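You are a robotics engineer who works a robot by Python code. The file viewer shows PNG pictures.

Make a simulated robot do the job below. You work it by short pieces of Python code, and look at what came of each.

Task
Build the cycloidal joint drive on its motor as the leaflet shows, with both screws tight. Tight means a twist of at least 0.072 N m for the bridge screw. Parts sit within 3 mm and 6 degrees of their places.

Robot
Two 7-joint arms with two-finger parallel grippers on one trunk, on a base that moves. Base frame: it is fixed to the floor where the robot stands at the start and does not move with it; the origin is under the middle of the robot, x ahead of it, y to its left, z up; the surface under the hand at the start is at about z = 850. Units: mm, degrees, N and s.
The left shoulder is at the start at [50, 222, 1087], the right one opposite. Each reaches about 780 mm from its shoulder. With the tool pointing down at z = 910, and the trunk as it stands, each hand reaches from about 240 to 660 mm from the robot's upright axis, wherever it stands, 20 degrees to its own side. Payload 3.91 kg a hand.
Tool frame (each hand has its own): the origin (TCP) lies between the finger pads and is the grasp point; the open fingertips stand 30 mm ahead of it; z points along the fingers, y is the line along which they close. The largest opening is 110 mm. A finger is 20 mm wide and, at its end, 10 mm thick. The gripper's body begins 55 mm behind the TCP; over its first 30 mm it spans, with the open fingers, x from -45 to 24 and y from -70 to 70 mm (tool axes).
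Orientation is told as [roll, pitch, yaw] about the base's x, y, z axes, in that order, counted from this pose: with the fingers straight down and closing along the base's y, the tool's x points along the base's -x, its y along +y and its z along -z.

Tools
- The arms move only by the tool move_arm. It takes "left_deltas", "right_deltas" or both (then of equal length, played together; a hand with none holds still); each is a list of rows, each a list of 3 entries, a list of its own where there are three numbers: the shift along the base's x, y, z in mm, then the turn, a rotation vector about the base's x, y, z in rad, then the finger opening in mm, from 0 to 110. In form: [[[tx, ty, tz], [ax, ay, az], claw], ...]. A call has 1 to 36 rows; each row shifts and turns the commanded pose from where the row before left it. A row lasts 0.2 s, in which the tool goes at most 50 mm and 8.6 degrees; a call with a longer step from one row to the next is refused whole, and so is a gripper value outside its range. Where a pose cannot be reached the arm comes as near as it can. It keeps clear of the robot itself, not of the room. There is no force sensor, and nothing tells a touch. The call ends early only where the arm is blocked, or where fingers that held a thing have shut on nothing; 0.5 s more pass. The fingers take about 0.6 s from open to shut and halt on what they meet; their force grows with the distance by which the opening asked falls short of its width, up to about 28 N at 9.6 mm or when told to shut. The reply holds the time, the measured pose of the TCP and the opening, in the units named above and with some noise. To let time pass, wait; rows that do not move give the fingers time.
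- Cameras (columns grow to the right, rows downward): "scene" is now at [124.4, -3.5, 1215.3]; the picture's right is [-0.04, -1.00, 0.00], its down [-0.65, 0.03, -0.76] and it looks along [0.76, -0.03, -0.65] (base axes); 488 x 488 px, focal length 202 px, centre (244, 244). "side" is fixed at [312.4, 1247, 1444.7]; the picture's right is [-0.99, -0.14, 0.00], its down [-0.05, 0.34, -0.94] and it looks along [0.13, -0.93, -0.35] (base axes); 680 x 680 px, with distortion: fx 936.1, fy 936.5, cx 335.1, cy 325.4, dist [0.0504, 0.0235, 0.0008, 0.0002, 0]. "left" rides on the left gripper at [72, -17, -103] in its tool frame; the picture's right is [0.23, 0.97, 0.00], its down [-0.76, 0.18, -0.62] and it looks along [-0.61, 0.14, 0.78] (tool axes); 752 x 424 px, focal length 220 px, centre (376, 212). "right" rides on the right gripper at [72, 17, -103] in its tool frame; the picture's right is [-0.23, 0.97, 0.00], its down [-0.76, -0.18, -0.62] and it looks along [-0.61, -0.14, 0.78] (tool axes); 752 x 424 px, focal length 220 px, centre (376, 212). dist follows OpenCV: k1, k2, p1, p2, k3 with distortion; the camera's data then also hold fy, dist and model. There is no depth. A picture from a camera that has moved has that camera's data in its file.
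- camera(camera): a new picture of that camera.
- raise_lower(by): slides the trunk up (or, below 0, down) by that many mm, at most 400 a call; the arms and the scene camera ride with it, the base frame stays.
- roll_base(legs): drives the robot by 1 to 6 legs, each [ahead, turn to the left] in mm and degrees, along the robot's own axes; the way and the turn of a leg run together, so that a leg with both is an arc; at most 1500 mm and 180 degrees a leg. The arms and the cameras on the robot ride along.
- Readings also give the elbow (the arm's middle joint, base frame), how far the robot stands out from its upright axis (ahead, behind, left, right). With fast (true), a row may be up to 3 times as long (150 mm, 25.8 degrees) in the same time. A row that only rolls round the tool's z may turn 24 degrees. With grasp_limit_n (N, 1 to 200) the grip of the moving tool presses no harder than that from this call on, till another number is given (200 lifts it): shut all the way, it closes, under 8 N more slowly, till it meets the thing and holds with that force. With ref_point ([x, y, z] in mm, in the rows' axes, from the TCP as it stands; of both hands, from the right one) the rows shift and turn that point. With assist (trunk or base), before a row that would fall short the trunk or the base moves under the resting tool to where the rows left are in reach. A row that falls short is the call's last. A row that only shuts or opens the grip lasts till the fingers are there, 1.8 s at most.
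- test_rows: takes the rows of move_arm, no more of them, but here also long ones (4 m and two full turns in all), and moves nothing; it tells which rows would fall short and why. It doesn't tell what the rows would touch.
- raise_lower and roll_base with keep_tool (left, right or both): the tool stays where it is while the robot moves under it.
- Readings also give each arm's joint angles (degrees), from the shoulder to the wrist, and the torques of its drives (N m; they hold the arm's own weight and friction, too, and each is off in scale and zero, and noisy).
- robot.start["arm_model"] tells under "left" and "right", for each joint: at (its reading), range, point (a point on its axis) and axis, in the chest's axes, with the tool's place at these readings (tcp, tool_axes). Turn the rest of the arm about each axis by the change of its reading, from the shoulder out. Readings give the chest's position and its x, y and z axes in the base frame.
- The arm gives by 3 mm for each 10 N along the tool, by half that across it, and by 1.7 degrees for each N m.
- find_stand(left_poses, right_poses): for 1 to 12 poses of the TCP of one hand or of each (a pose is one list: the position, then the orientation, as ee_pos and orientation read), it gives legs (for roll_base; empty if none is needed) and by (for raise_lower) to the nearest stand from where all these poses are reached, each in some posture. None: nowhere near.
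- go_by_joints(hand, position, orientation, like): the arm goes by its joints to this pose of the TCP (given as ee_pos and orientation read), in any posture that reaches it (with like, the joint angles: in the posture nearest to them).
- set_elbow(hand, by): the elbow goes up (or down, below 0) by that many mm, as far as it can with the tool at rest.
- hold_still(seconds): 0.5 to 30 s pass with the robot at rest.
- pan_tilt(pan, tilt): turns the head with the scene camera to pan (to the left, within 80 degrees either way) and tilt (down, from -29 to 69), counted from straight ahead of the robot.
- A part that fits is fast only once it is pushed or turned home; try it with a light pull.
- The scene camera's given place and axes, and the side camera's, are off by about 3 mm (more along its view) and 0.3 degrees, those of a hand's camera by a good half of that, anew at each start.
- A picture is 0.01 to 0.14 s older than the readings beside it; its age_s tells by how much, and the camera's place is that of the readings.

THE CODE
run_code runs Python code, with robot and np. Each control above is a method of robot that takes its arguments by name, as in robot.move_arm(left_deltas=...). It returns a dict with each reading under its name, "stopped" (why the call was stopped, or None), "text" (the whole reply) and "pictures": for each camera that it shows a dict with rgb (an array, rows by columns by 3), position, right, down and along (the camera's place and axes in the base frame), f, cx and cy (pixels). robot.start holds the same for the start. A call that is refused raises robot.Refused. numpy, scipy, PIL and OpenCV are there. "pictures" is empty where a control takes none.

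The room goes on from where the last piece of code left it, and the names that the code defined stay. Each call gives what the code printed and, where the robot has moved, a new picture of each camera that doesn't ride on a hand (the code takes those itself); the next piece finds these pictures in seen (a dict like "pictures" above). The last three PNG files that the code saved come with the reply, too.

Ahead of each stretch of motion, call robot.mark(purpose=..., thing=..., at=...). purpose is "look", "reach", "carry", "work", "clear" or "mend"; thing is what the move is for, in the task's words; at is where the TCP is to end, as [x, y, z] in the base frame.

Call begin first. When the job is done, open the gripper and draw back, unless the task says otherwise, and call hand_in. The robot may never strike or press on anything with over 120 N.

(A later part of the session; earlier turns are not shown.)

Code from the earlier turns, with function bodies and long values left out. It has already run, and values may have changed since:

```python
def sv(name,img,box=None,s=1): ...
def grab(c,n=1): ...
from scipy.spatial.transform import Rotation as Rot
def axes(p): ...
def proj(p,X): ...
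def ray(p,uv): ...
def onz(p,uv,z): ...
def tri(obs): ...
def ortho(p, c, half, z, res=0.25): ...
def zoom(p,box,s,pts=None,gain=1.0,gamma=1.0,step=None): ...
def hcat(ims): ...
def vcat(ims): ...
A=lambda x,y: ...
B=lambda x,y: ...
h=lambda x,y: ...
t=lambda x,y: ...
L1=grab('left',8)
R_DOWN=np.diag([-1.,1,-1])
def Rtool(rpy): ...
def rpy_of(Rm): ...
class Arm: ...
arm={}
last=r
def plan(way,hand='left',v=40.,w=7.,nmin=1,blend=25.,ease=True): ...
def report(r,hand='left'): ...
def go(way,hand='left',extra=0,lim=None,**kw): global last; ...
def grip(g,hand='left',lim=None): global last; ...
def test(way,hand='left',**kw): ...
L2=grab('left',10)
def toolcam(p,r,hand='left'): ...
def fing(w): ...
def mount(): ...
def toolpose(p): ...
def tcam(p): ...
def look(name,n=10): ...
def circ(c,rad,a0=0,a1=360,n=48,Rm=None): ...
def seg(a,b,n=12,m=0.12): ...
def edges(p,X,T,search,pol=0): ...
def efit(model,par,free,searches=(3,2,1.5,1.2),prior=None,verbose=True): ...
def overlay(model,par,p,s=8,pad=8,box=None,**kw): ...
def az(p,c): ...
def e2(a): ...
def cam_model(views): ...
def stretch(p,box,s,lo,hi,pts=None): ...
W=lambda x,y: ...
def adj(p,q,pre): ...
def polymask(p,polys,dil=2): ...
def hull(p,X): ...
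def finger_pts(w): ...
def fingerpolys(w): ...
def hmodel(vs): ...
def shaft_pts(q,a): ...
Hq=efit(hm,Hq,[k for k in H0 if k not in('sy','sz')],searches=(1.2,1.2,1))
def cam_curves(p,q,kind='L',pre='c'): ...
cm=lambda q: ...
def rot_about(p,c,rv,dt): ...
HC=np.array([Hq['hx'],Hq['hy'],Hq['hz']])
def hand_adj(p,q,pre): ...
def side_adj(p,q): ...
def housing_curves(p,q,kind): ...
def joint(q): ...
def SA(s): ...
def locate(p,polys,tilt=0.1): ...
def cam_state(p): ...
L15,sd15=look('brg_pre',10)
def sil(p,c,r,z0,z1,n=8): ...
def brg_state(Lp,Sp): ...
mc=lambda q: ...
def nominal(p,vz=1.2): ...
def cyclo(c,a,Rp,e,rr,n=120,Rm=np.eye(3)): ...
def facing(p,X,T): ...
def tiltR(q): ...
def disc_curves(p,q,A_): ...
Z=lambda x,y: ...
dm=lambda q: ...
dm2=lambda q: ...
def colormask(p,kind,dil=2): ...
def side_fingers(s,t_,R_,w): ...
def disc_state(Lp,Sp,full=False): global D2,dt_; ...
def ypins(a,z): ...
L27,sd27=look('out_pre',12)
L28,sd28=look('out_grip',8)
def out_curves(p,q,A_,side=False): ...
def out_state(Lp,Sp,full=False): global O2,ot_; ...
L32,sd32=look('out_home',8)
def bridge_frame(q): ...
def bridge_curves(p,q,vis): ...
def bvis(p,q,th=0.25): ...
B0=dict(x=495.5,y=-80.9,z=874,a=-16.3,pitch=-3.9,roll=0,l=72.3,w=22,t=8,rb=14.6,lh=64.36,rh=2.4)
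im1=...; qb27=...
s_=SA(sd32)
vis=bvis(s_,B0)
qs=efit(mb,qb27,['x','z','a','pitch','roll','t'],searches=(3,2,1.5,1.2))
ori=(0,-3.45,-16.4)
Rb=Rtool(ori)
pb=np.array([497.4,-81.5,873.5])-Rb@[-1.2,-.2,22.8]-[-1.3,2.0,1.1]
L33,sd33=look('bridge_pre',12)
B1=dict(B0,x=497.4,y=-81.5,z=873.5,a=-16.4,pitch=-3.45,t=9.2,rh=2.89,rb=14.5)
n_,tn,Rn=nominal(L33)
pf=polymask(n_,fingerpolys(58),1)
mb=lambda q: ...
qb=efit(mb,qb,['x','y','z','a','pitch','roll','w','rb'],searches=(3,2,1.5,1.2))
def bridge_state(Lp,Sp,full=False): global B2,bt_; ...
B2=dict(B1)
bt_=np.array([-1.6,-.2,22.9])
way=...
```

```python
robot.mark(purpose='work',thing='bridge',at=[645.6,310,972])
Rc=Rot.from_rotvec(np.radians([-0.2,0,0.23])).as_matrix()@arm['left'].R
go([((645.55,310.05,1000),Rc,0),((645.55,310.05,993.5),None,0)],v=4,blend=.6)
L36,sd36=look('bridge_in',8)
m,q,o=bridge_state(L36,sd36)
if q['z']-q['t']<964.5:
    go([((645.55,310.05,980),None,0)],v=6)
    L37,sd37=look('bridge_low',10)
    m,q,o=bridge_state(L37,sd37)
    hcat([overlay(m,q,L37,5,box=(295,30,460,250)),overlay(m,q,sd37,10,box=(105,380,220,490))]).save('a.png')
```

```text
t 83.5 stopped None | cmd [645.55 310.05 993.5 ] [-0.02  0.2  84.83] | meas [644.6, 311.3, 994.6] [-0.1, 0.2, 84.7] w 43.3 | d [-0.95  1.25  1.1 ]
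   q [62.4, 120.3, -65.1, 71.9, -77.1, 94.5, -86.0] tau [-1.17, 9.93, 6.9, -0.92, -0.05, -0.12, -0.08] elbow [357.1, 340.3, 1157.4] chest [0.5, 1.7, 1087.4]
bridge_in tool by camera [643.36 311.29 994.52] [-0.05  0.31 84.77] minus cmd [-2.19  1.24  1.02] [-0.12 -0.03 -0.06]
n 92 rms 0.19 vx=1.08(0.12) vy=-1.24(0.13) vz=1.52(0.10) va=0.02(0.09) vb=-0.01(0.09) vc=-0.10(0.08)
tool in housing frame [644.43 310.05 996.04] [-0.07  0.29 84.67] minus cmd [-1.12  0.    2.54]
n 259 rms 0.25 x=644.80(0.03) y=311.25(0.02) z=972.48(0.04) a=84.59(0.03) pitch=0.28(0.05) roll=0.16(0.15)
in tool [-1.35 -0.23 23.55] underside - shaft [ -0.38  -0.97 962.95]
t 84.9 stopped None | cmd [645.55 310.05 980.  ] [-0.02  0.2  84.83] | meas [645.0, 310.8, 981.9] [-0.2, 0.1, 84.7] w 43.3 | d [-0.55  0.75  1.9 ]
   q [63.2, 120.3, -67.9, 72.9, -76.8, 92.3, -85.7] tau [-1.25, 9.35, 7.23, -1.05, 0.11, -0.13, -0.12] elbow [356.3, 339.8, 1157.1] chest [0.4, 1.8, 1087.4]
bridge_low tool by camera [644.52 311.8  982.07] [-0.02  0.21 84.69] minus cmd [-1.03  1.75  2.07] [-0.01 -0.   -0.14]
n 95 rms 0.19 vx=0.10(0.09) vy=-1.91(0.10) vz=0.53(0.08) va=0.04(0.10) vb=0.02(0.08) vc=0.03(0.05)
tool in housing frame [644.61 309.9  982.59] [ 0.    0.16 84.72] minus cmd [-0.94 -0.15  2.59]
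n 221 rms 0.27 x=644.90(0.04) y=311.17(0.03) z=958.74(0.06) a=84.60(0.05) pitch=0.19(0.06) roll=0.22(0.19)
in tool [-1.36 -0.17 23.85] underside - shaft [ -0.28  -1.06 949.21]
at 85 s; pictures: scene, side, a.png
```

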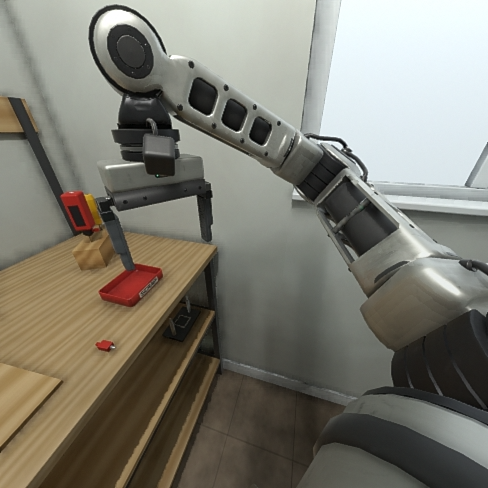

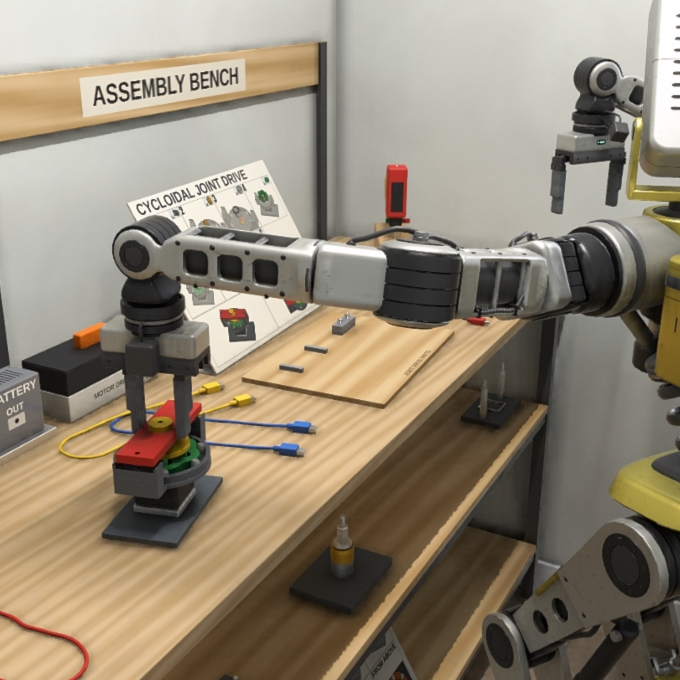

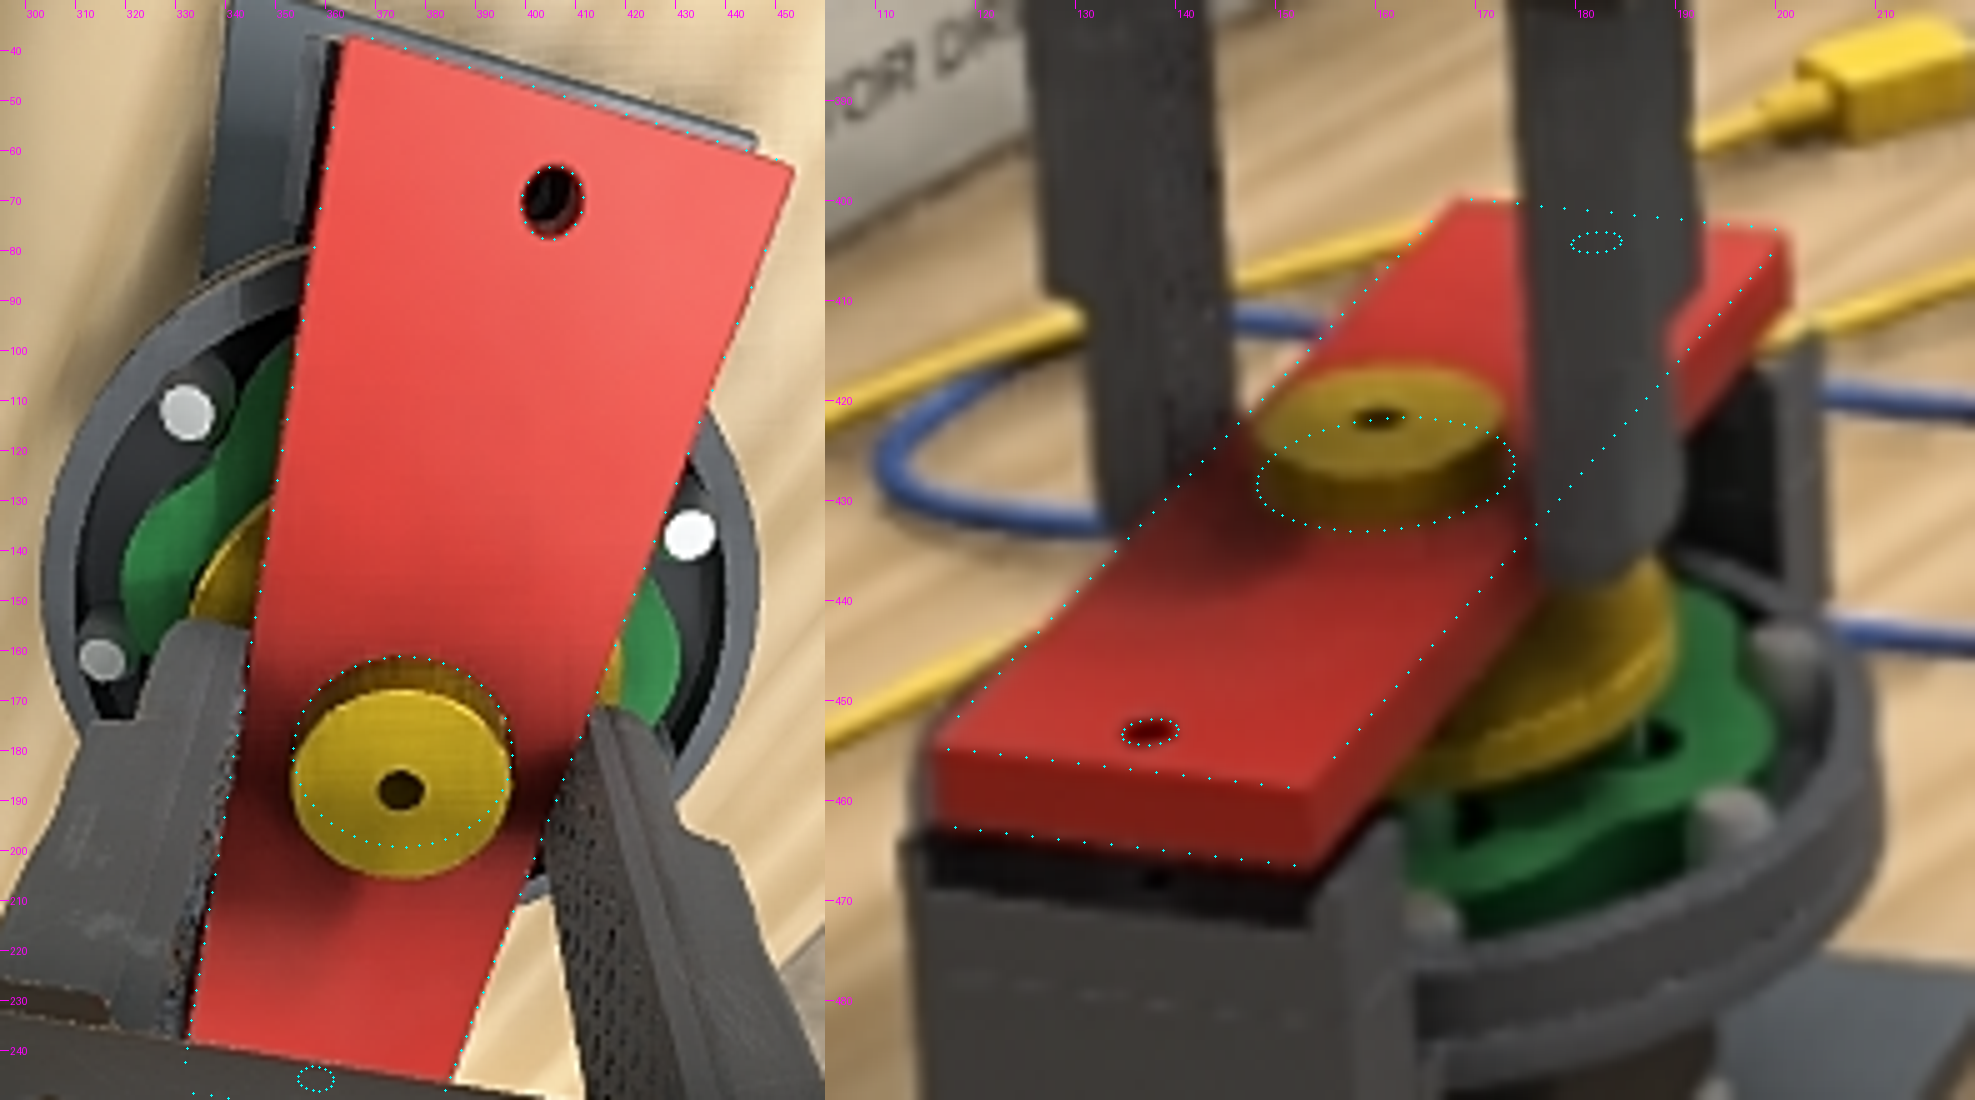

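```python
go([((645.8,311.0,978),None,0),((645.8,311.0,972.8),None,0)],v=4,blend=.6)
L38,sd38=look('bridge_near',12)
m,q,o=bridge_state(L38,sd38)
hp=HC*[1,1,0]+Hq['lh']*e2(Hq['ha'])
hcat([zoom(L38,(390,55,420,85),22,proj(o,circ(hp+[0,0,941.1],2.32,n=24)[0]),gamma=.5),overlay(m,q,sd38,10,box=(105,380,220,490))]).save('a.png')
```

```text
t 86.1 stopped None | cmd [645.8 311.  972.8] [-0.02  0.2  84.83] | meas [644.7, 310.9, 973.7] [-0.1, 0.1, 84.7] w 43.3 | d [-1.1 -0.1  0.9]
   q [63.6, 120.3, -69.4, 73.0, -76.7, 91.1, -85.9] tau [-2.16, 9.6, 7.15, -0.64, -0.07, -0.13, 0.07] elbow [358.3, 336.8, 1153.0] chest [0.4, 1.7, 1087.4]
bridge_near tool by camera [644.26 311.73 974.54] [-0.02  0.31 84.63] minus cmd [-1.54  0.73  1.74] [-0.11  0.01 -0.2 ]
n 101 rms 0.18 vx=0.60(0.07) vy=-0.86(0.07) vz=0.73(0.06) va=0.04(0.08) vb=-0.00(0.07) vc=-0.06(0.05)
tool in housing frame [644.86 310.87 975.27] [-0.01  0.27 84.57] minus cmd [-0.94 -0.13  2.47]
n 227 rms 0.26 x=645.12(0.03) y=312.09(0.03) z=951.47(0.07) a=84.57(0.04) pitch=0.32(0.07) roll=-0.23(0.20)
in tool [-1.35 -0.14 23.79] underside - shaft [ -0.06  -0.14 941.94]
at 86 s; pictures: scene, side, a.png
```

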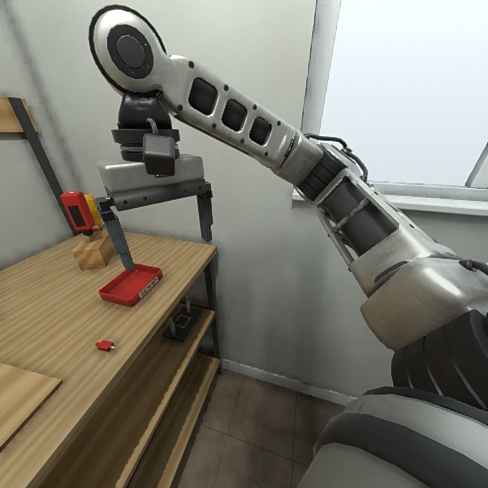

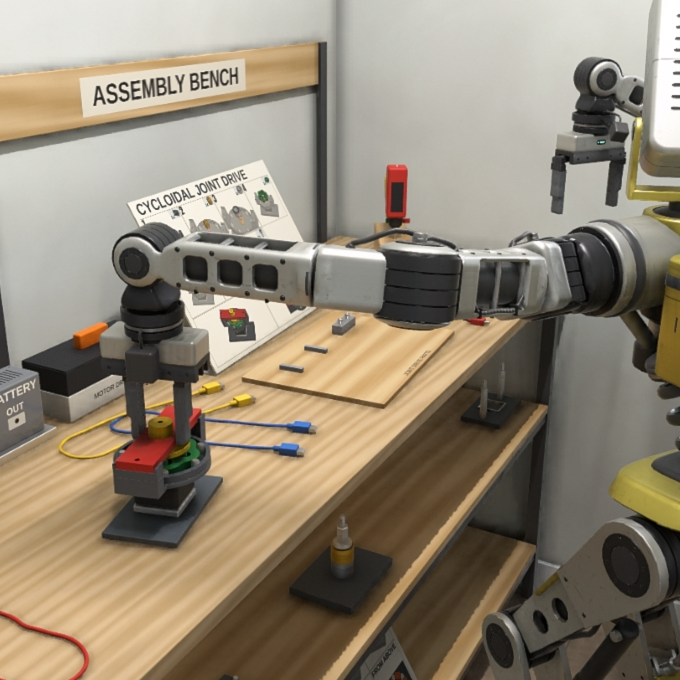

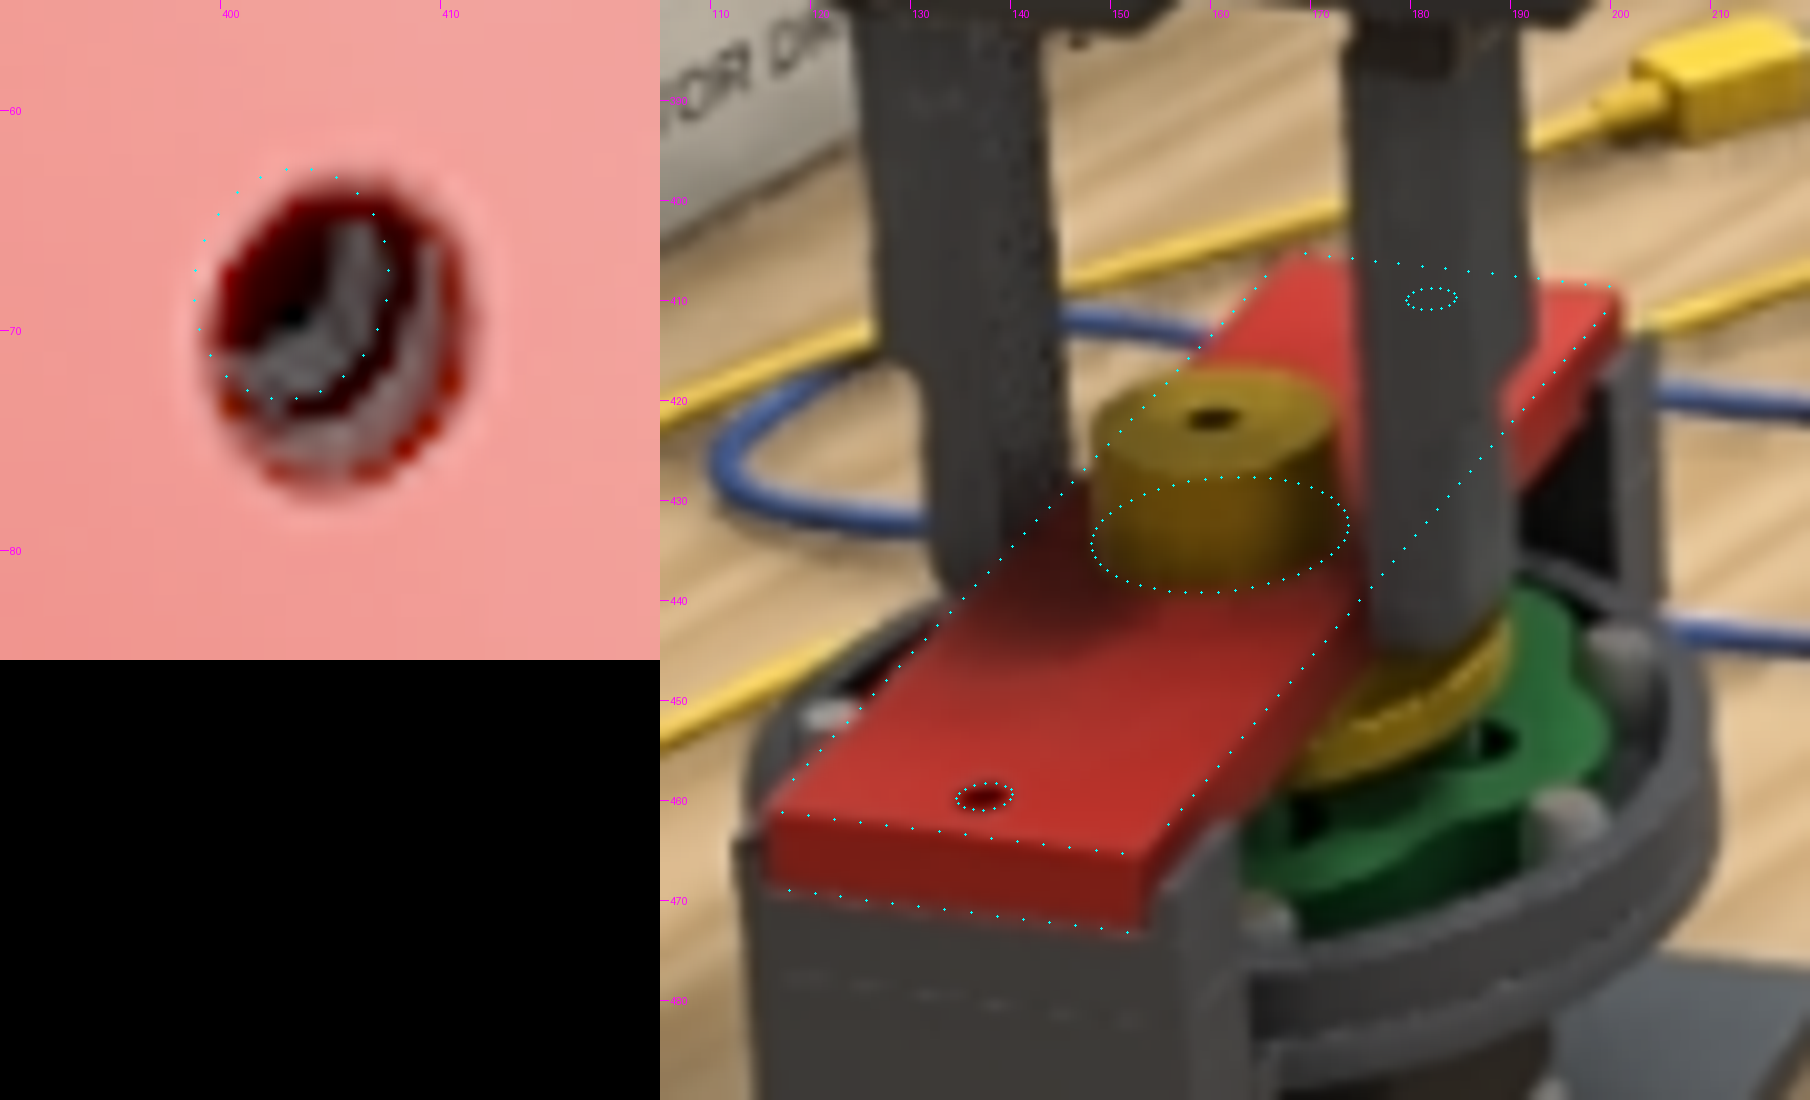

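```python
go([((645.85,311.1,971.2),None,0)],v=4)
robot.mark(purpose='clear',thing='bridge',at=[645.9,311.1,971.5])
grip(56)
L39,sd39=look('bridge_free',12)
m,qB,o=bridge_state(L39,sd39)
N=lambda p:nominal(p)[0]
s1,e=tri([(N(L33),(103.5,221)),(N(L27),(240.2,30)),(N(L15),(62.5,135))]);print(s1,e)
s2=onz(N(L33),(55.5,214.5),s1[2]);print(s2,onz(N(L33),(103.5,221),s1[2]))
hcat([zoom(L33,(40,190,125,235),12),zoom(L27,(220,10,265,50),14)]).save('a.png')
zoom(sd39,(325,305,362,340),24).save('b.png')
```

```text
t 86.4 stopped None | cmd [645.85 311.1  971.2 ] [-0.02  0.2  84.83] | meas [644.7, 310.8, 973.5] [-0.2, 0.1, 84.8] w 43.3 | d [-1.15 -0.3   2.3 ]
   q [63.6, 120.3, -69.5, 73.1, -76.7, 91.1, -85.8] tau [-2.61, 9.16, 6.25, -0.65, -0.05, -0.07, 0.01] elbow [358.3, 336.8, 1153.0] chest [0.3, 1.6, 1087.4]
t 87.0 stopped None | cmd [645.85 311.1  971.2 ] [-0.02  0.2  84.83] | meas [643.4, 311.7, 972.5] [0.0, -0.1, 84.5] w 55.8 | d [-2.45  0.6   1.3 ]
   q [63.5, 120.3, -69.7, 73.3, -76.8, 90.9, -85.7] tau [-1.36, 9.96, 7.13, -1.03, 0.01, -0.06, -0.1] elbow [358.3, 336.8, 1153.0] chest [0.4, 1.7, 1087.3]
bridge_free tool by camera [643.69 311.12 972.93] [ 0.04 -0.07 84.66] minus cmd [-2.16  0.02  1.73] [ 0.27  0.03 -0.17]
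n 100 rms 0.19 vx=0.98(0.08) vy=-0.52(0.07) vz=0.80(0.07) va=-0.02(0.08) vb=-0.00(0.08) vc=-0.16(0.05)
tool in housing frame [644.67 310.6  973.73] [ 0.03 -0.05 84.5 ] minus cmd [-1.18 -0.5   2.53]
n 222 rms 0.27 x=645.08(0.04) y=311.95(0.03) z=951.17(0.07) a=84.52(0.05) pitch=0.13(0.07) roll=-0.25(0.21)
in tool [-1.36 -0.29 22.56] underside - shaft [ -0.11  -0.28 941.64]
[ 516.3  -285.58  885.28] [array([-0.2, -1.1]), array([-0.9, -1.8]), array([1. , 2.5])]
[ 509.26 -315.97  885.28] [ 517.36 -286.46  885.28]
at 87 s; pictures: scene, side, a.png, b.png
```

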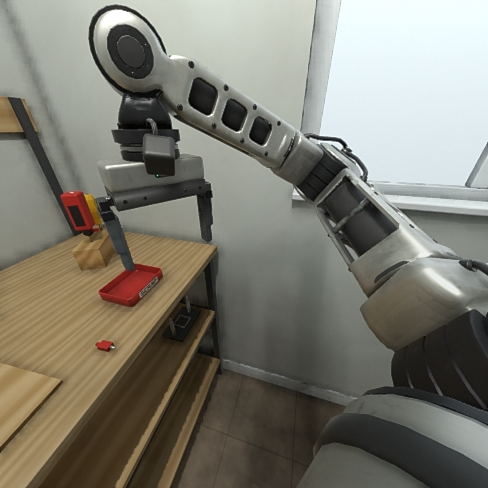

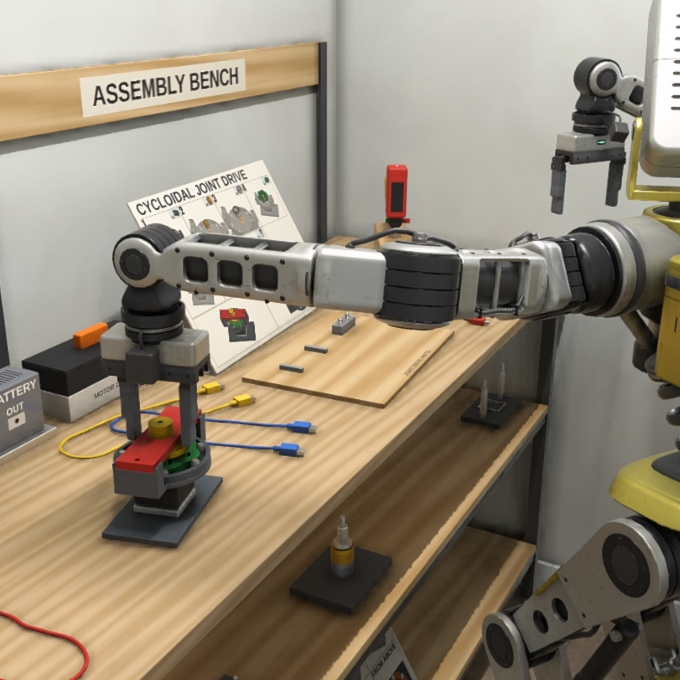

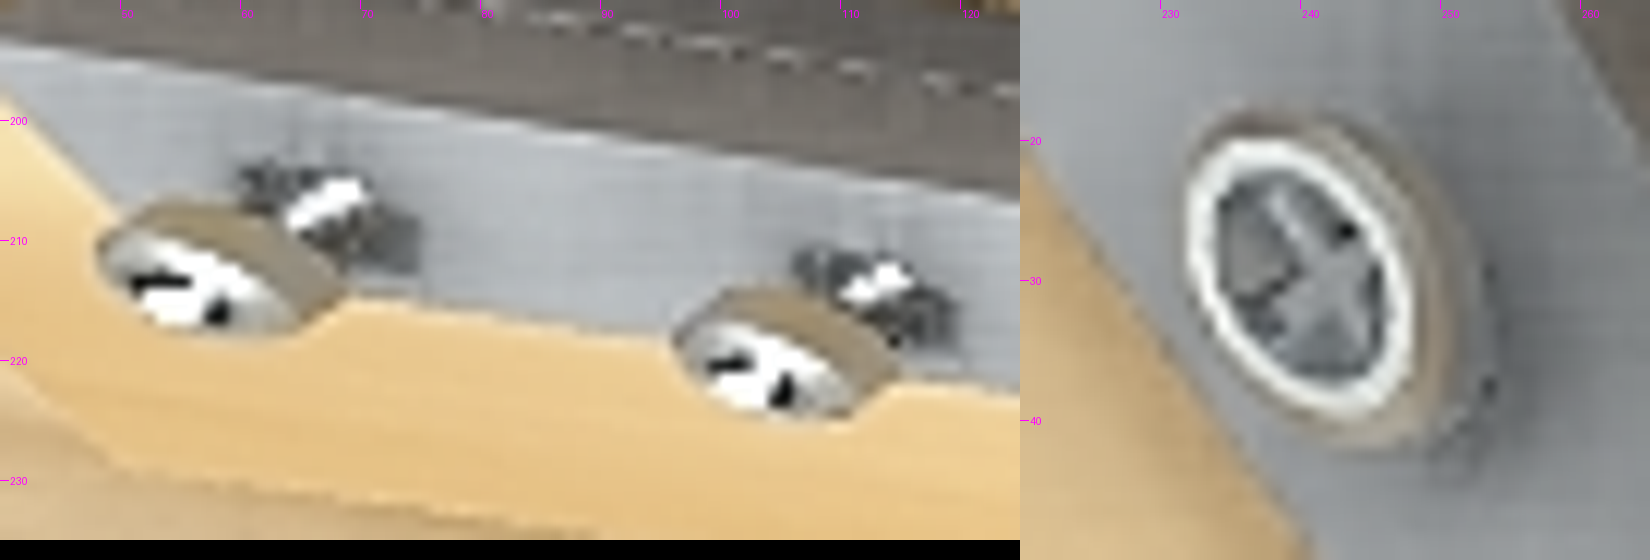

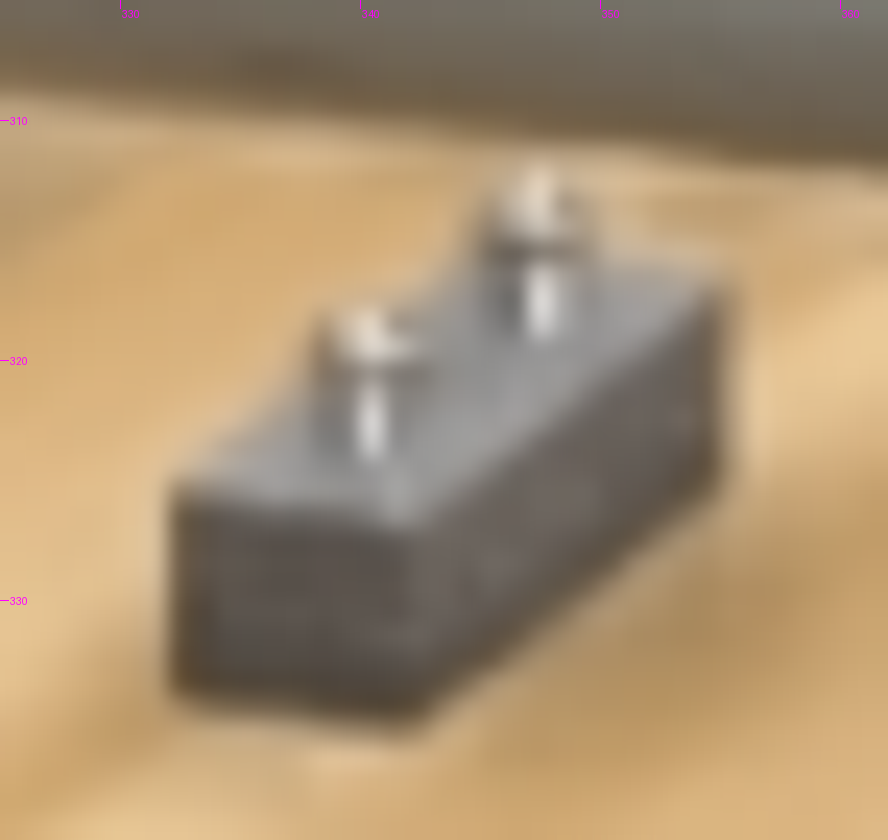

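```python
robot.mark(purpose='reach',thing='bridge screw',at=[517.7,-289,907.5])
way=[((645.85,311.1,1025),(0,0,84),56),((530,-230,1000),(0,0,73.5),26),((517.7,-289,965),None,26),((517.7,-289,914),None,26)]
test(way,blend=22)
go(way,blend=22)
L40,sd40=look('s1_pre',14)
n_,tn,Rn=nominal(L40)
sv('a.png',L40['rgb'],s=2)
hcat([zoom(L40,(335,115,415,225),9,proj(n_,circ((516.5,-285.8,884),4.8,n=24)[0])),zoom(sd40,(105,400,220,490),9,gamma=.8)]).save('b.png')
```

```text
21 every row is in reach
t 91.7 stopped None | cmd [ 517.7 -289.   914. ] [ 0.   0.  73.5] | meas [516.3, -289.3, 914.4] [0.3, -0.3, 73.7] w 26.2 | d [-1.4 -0.3  0.4]
   q [85.8, 39.5, -80.1, 75.2, -94.9, 96.5, -17.1] tau [15.14, 0.87, 7.24, 0.57, -0.13, -0.14, -0.14] elbow [494.3, -4.8, 1074.0] chest [0.4, 1.1, 1090.4]
s1_pre tool by camera [ 514.95 -289.22  914.31] [ 0.32 -0.3  73.77] minus cmd [-2.75 -0.22  0.31] [0.38 0.22 0.27]
at 92 s; pictures: scene, side, a.png, b.png
```

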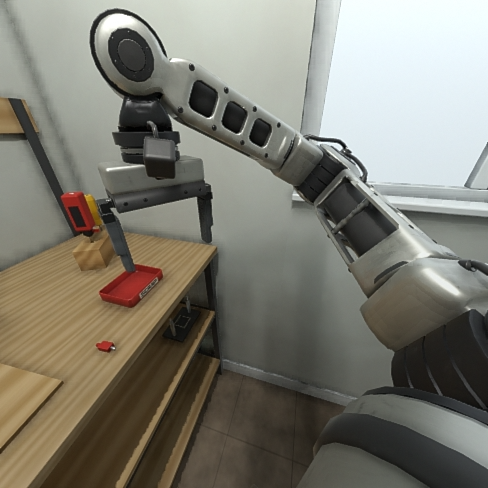

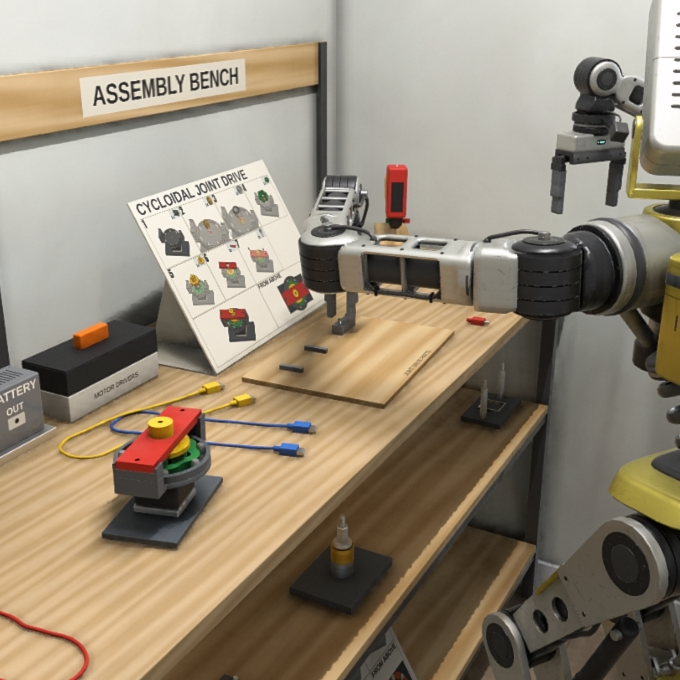

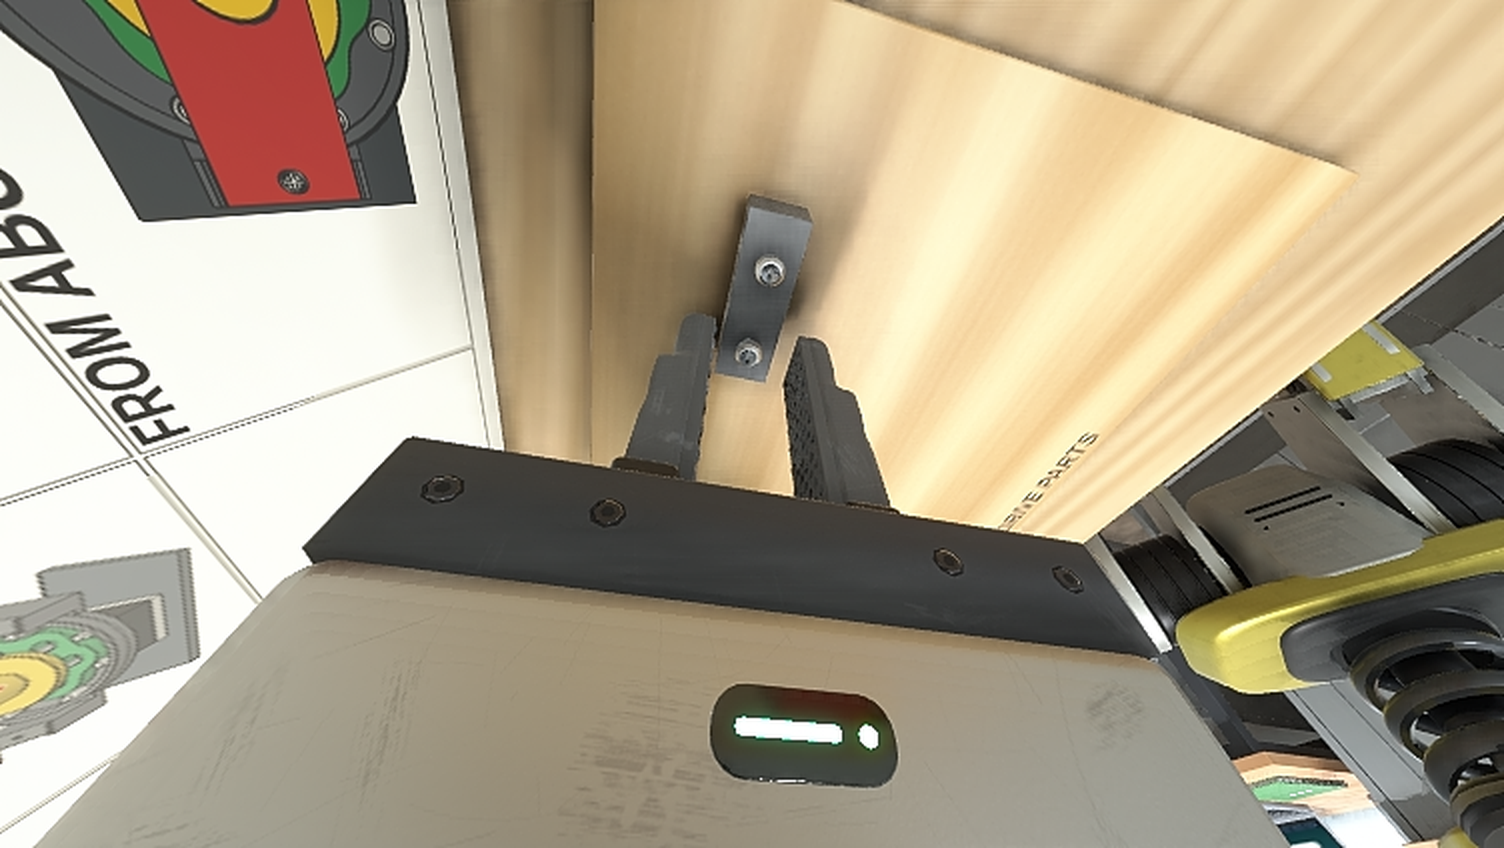

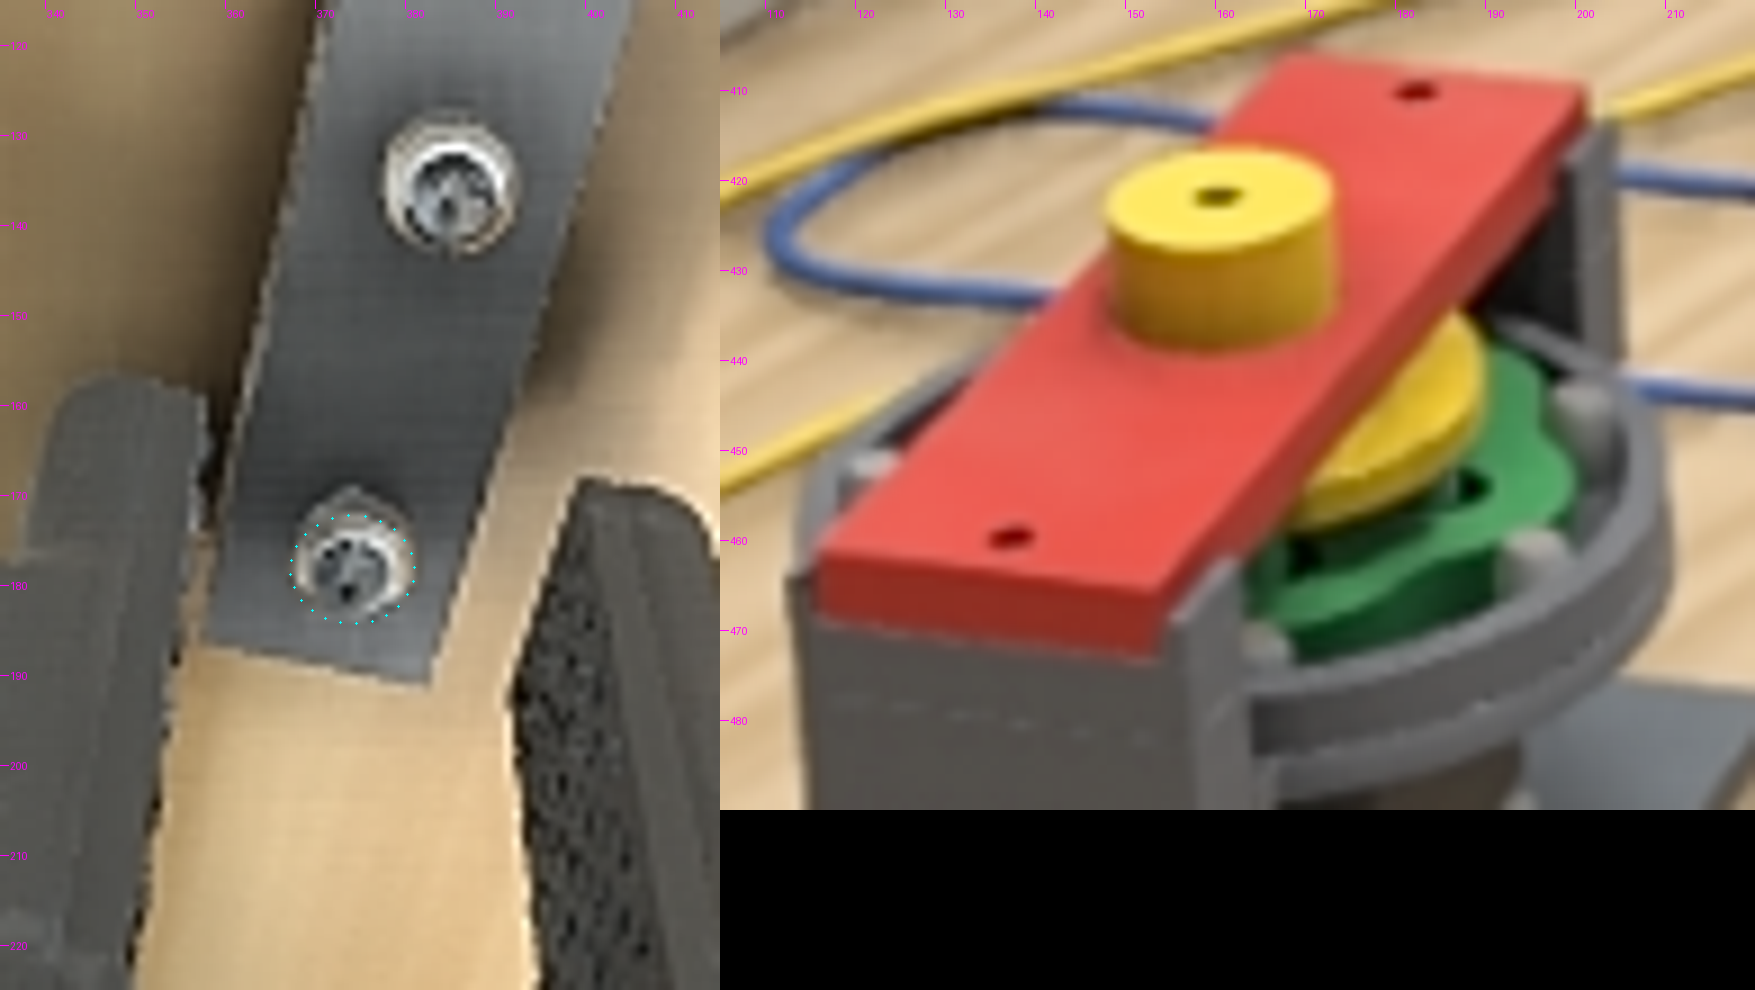

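```python
st=Rn.T@(np.array([516.5,-285.8,884])-tn);print(st)
s2_rel=onz(n_,(385.1,136.0),884)-onz(n_,(374.1,178.2),884);print('screw2 - screw1',s2_rel)
d=Rn@(st-[-1.2,-.2,25]);print(d)
p1=arm['left'].p+d
go([(p1,(-0.2,0.2,73.3),18)],v=5)
grip(0)
L41,sd41=look('s1_grip',10)
hcat([zoom(L41,(345,145,405,205),14,gamma=.7),zoom(sd41,(325,300,362,340),20,gamma=.7)]).save('a.png')
```

```text
[-3.59 -0.67 31.53]
screw2 - screw1 [ -8.6  -29.13   0.  ]
[ 1.1   2.2  -6.52]
t 92.7 stopped None | cmd [ 518.8  -286.8   907.48] [-0.2  0.2 73.3] | meas [517.0, -288.6, 908.2] [-0.3, 0.1, 73.4] w 19.4 | d [-1.8  -1.8   0.72]
   q [85.1, 40.3, -80.2, 76.0, -95.4, 95.4, -17.3] tau [15.3, 1.31, 7.56, 1.2, -0.08, -0.03, -0.08] elbow [491.7, -0.9, 1070.9] chest [0.3, 1.0, 1090.4]
t 93.3 stopped None | cmd [ 518.8  -286.8   907.48] [-0.2  0.2 73.3] | meas [516.9, -288.5, 908.2] [-0.3, 0.1, 73.4] w 8.1 | d [-1.9  -1.7   0.72]
   q [85.1, 40.3, -80.2, 76.1, -95.4, 95.4, -17.3] tau [15.61, 0.76, 7.17, 0.6, -0.09, -0.05, -0.07] elbow [491.7, -0.9, 1070.9] chest [0.3, 1.1, 1090.4]
s1_grip tool by camera [ 517.7  -287.89  908.78] [-0.15  0.16 73.4 ] minus cmd [-1.1  -1.09  1.3 ] [0.05 0.04 0.1 ]
at 93 s; pictures: scene, side, a.png
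```

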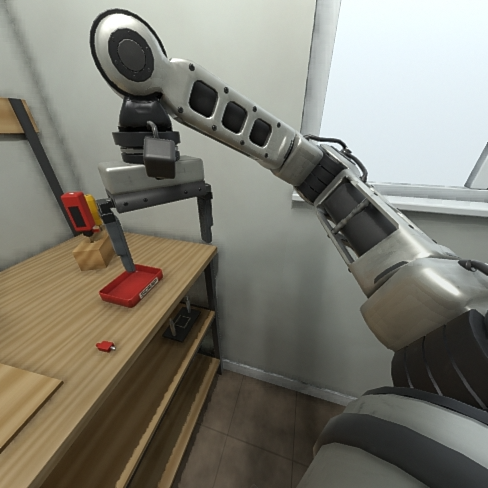

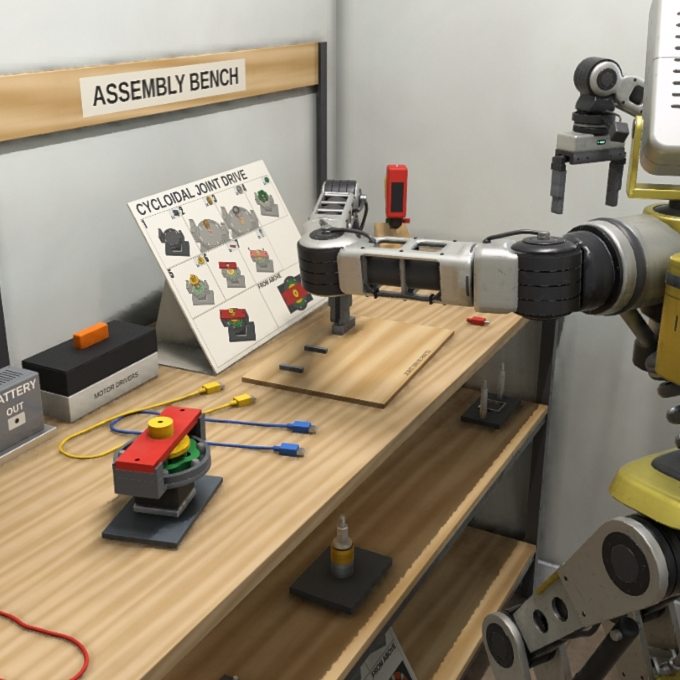

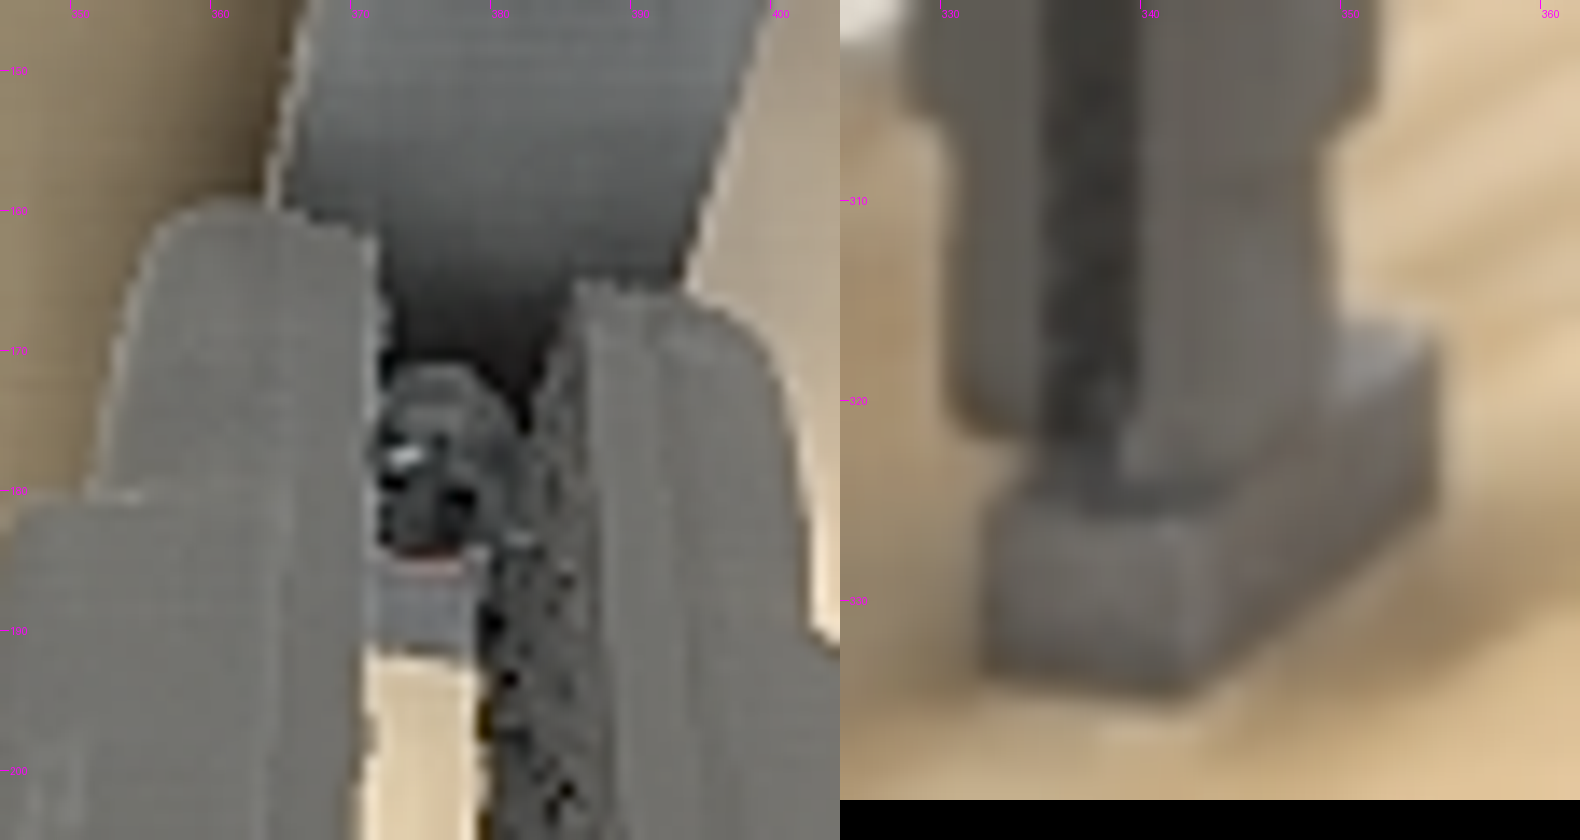

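```python
def go_multi(parts,hand='left',**kw):
    """several planned stretches played in one call"""
    global last
    a=arm[hand];sv_=(a.p.copy(),a.R.copy(),a.g);rows=[]
    for way,k in parts:
        r_,(a.p,a.R,a.g)=plan(way,hand,**k);rows+=r_
    tr=robot.test_rows(**{hand+'_deltas':rows})['text'] if len(rows)<=36 else 'too many rows %d'%len(rows)
    if 'every row is in reach' not in tr:
        a.p,a.R,a.g=sv_;print(tr);return None
    r=robot.move_arm(**{hand+'_deltas':rows},**kw);last=r;report(r,hand)
    if r['stopped']:print(r['text'])
    return r
robot.mark(purpose='carry',thing='bridge screw',at=[651.8,374.9,988])
r_=go_multi([([(p1+[0,0,18],None,0)],dict(v=7,ease=False)),
 ([(p1+[0,0,85],(0,0,76),0),((635,290,1045),(0,0,188),0),((651.8,374.9,1040),(0,0,-160),0),((651.8,374.9,1002.5),None,0)],dict(blend=20,w=8))])
if r_:
    L42,sd42=look('s1_over',16)
    sv('a.png',L42['rgb'],s=2)
    hcat([zoom(L42,(345,140,405,200),14,gamma=.7),zoom(sd42,(110,420,165,480),14,gamma=.7)]).save('b.png')
```

```text
t 98.8 stopped None | cmd [ 651.8  374.9 1002.5] [   0.    0. -160.] | meas [650.1, 376.0, 1003.4] [-0.1, 0.0, -159.9] w 8.1 | d [-1.7  1.1  0.9]
   q [59.4, 118.6, -64.8, 55.9, -77.0, 96.1, 15.2] tau [-2.34, 11.49, 6.44, -0.71, -0.03, -0.03, -0.05] elbow [367.0, 333.8, 1159.1] chest [-0.4, -0.7, 1087.6]
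s1_over tool by camera [ 650.49  375.43 1004.52] [   0.12    0.04 -159.92] minus cmd [-1.31  0.53  2.02] [-0.1  -0.08  0.08]
at 99 s; pictures: scene, side, a.png, b.png
```

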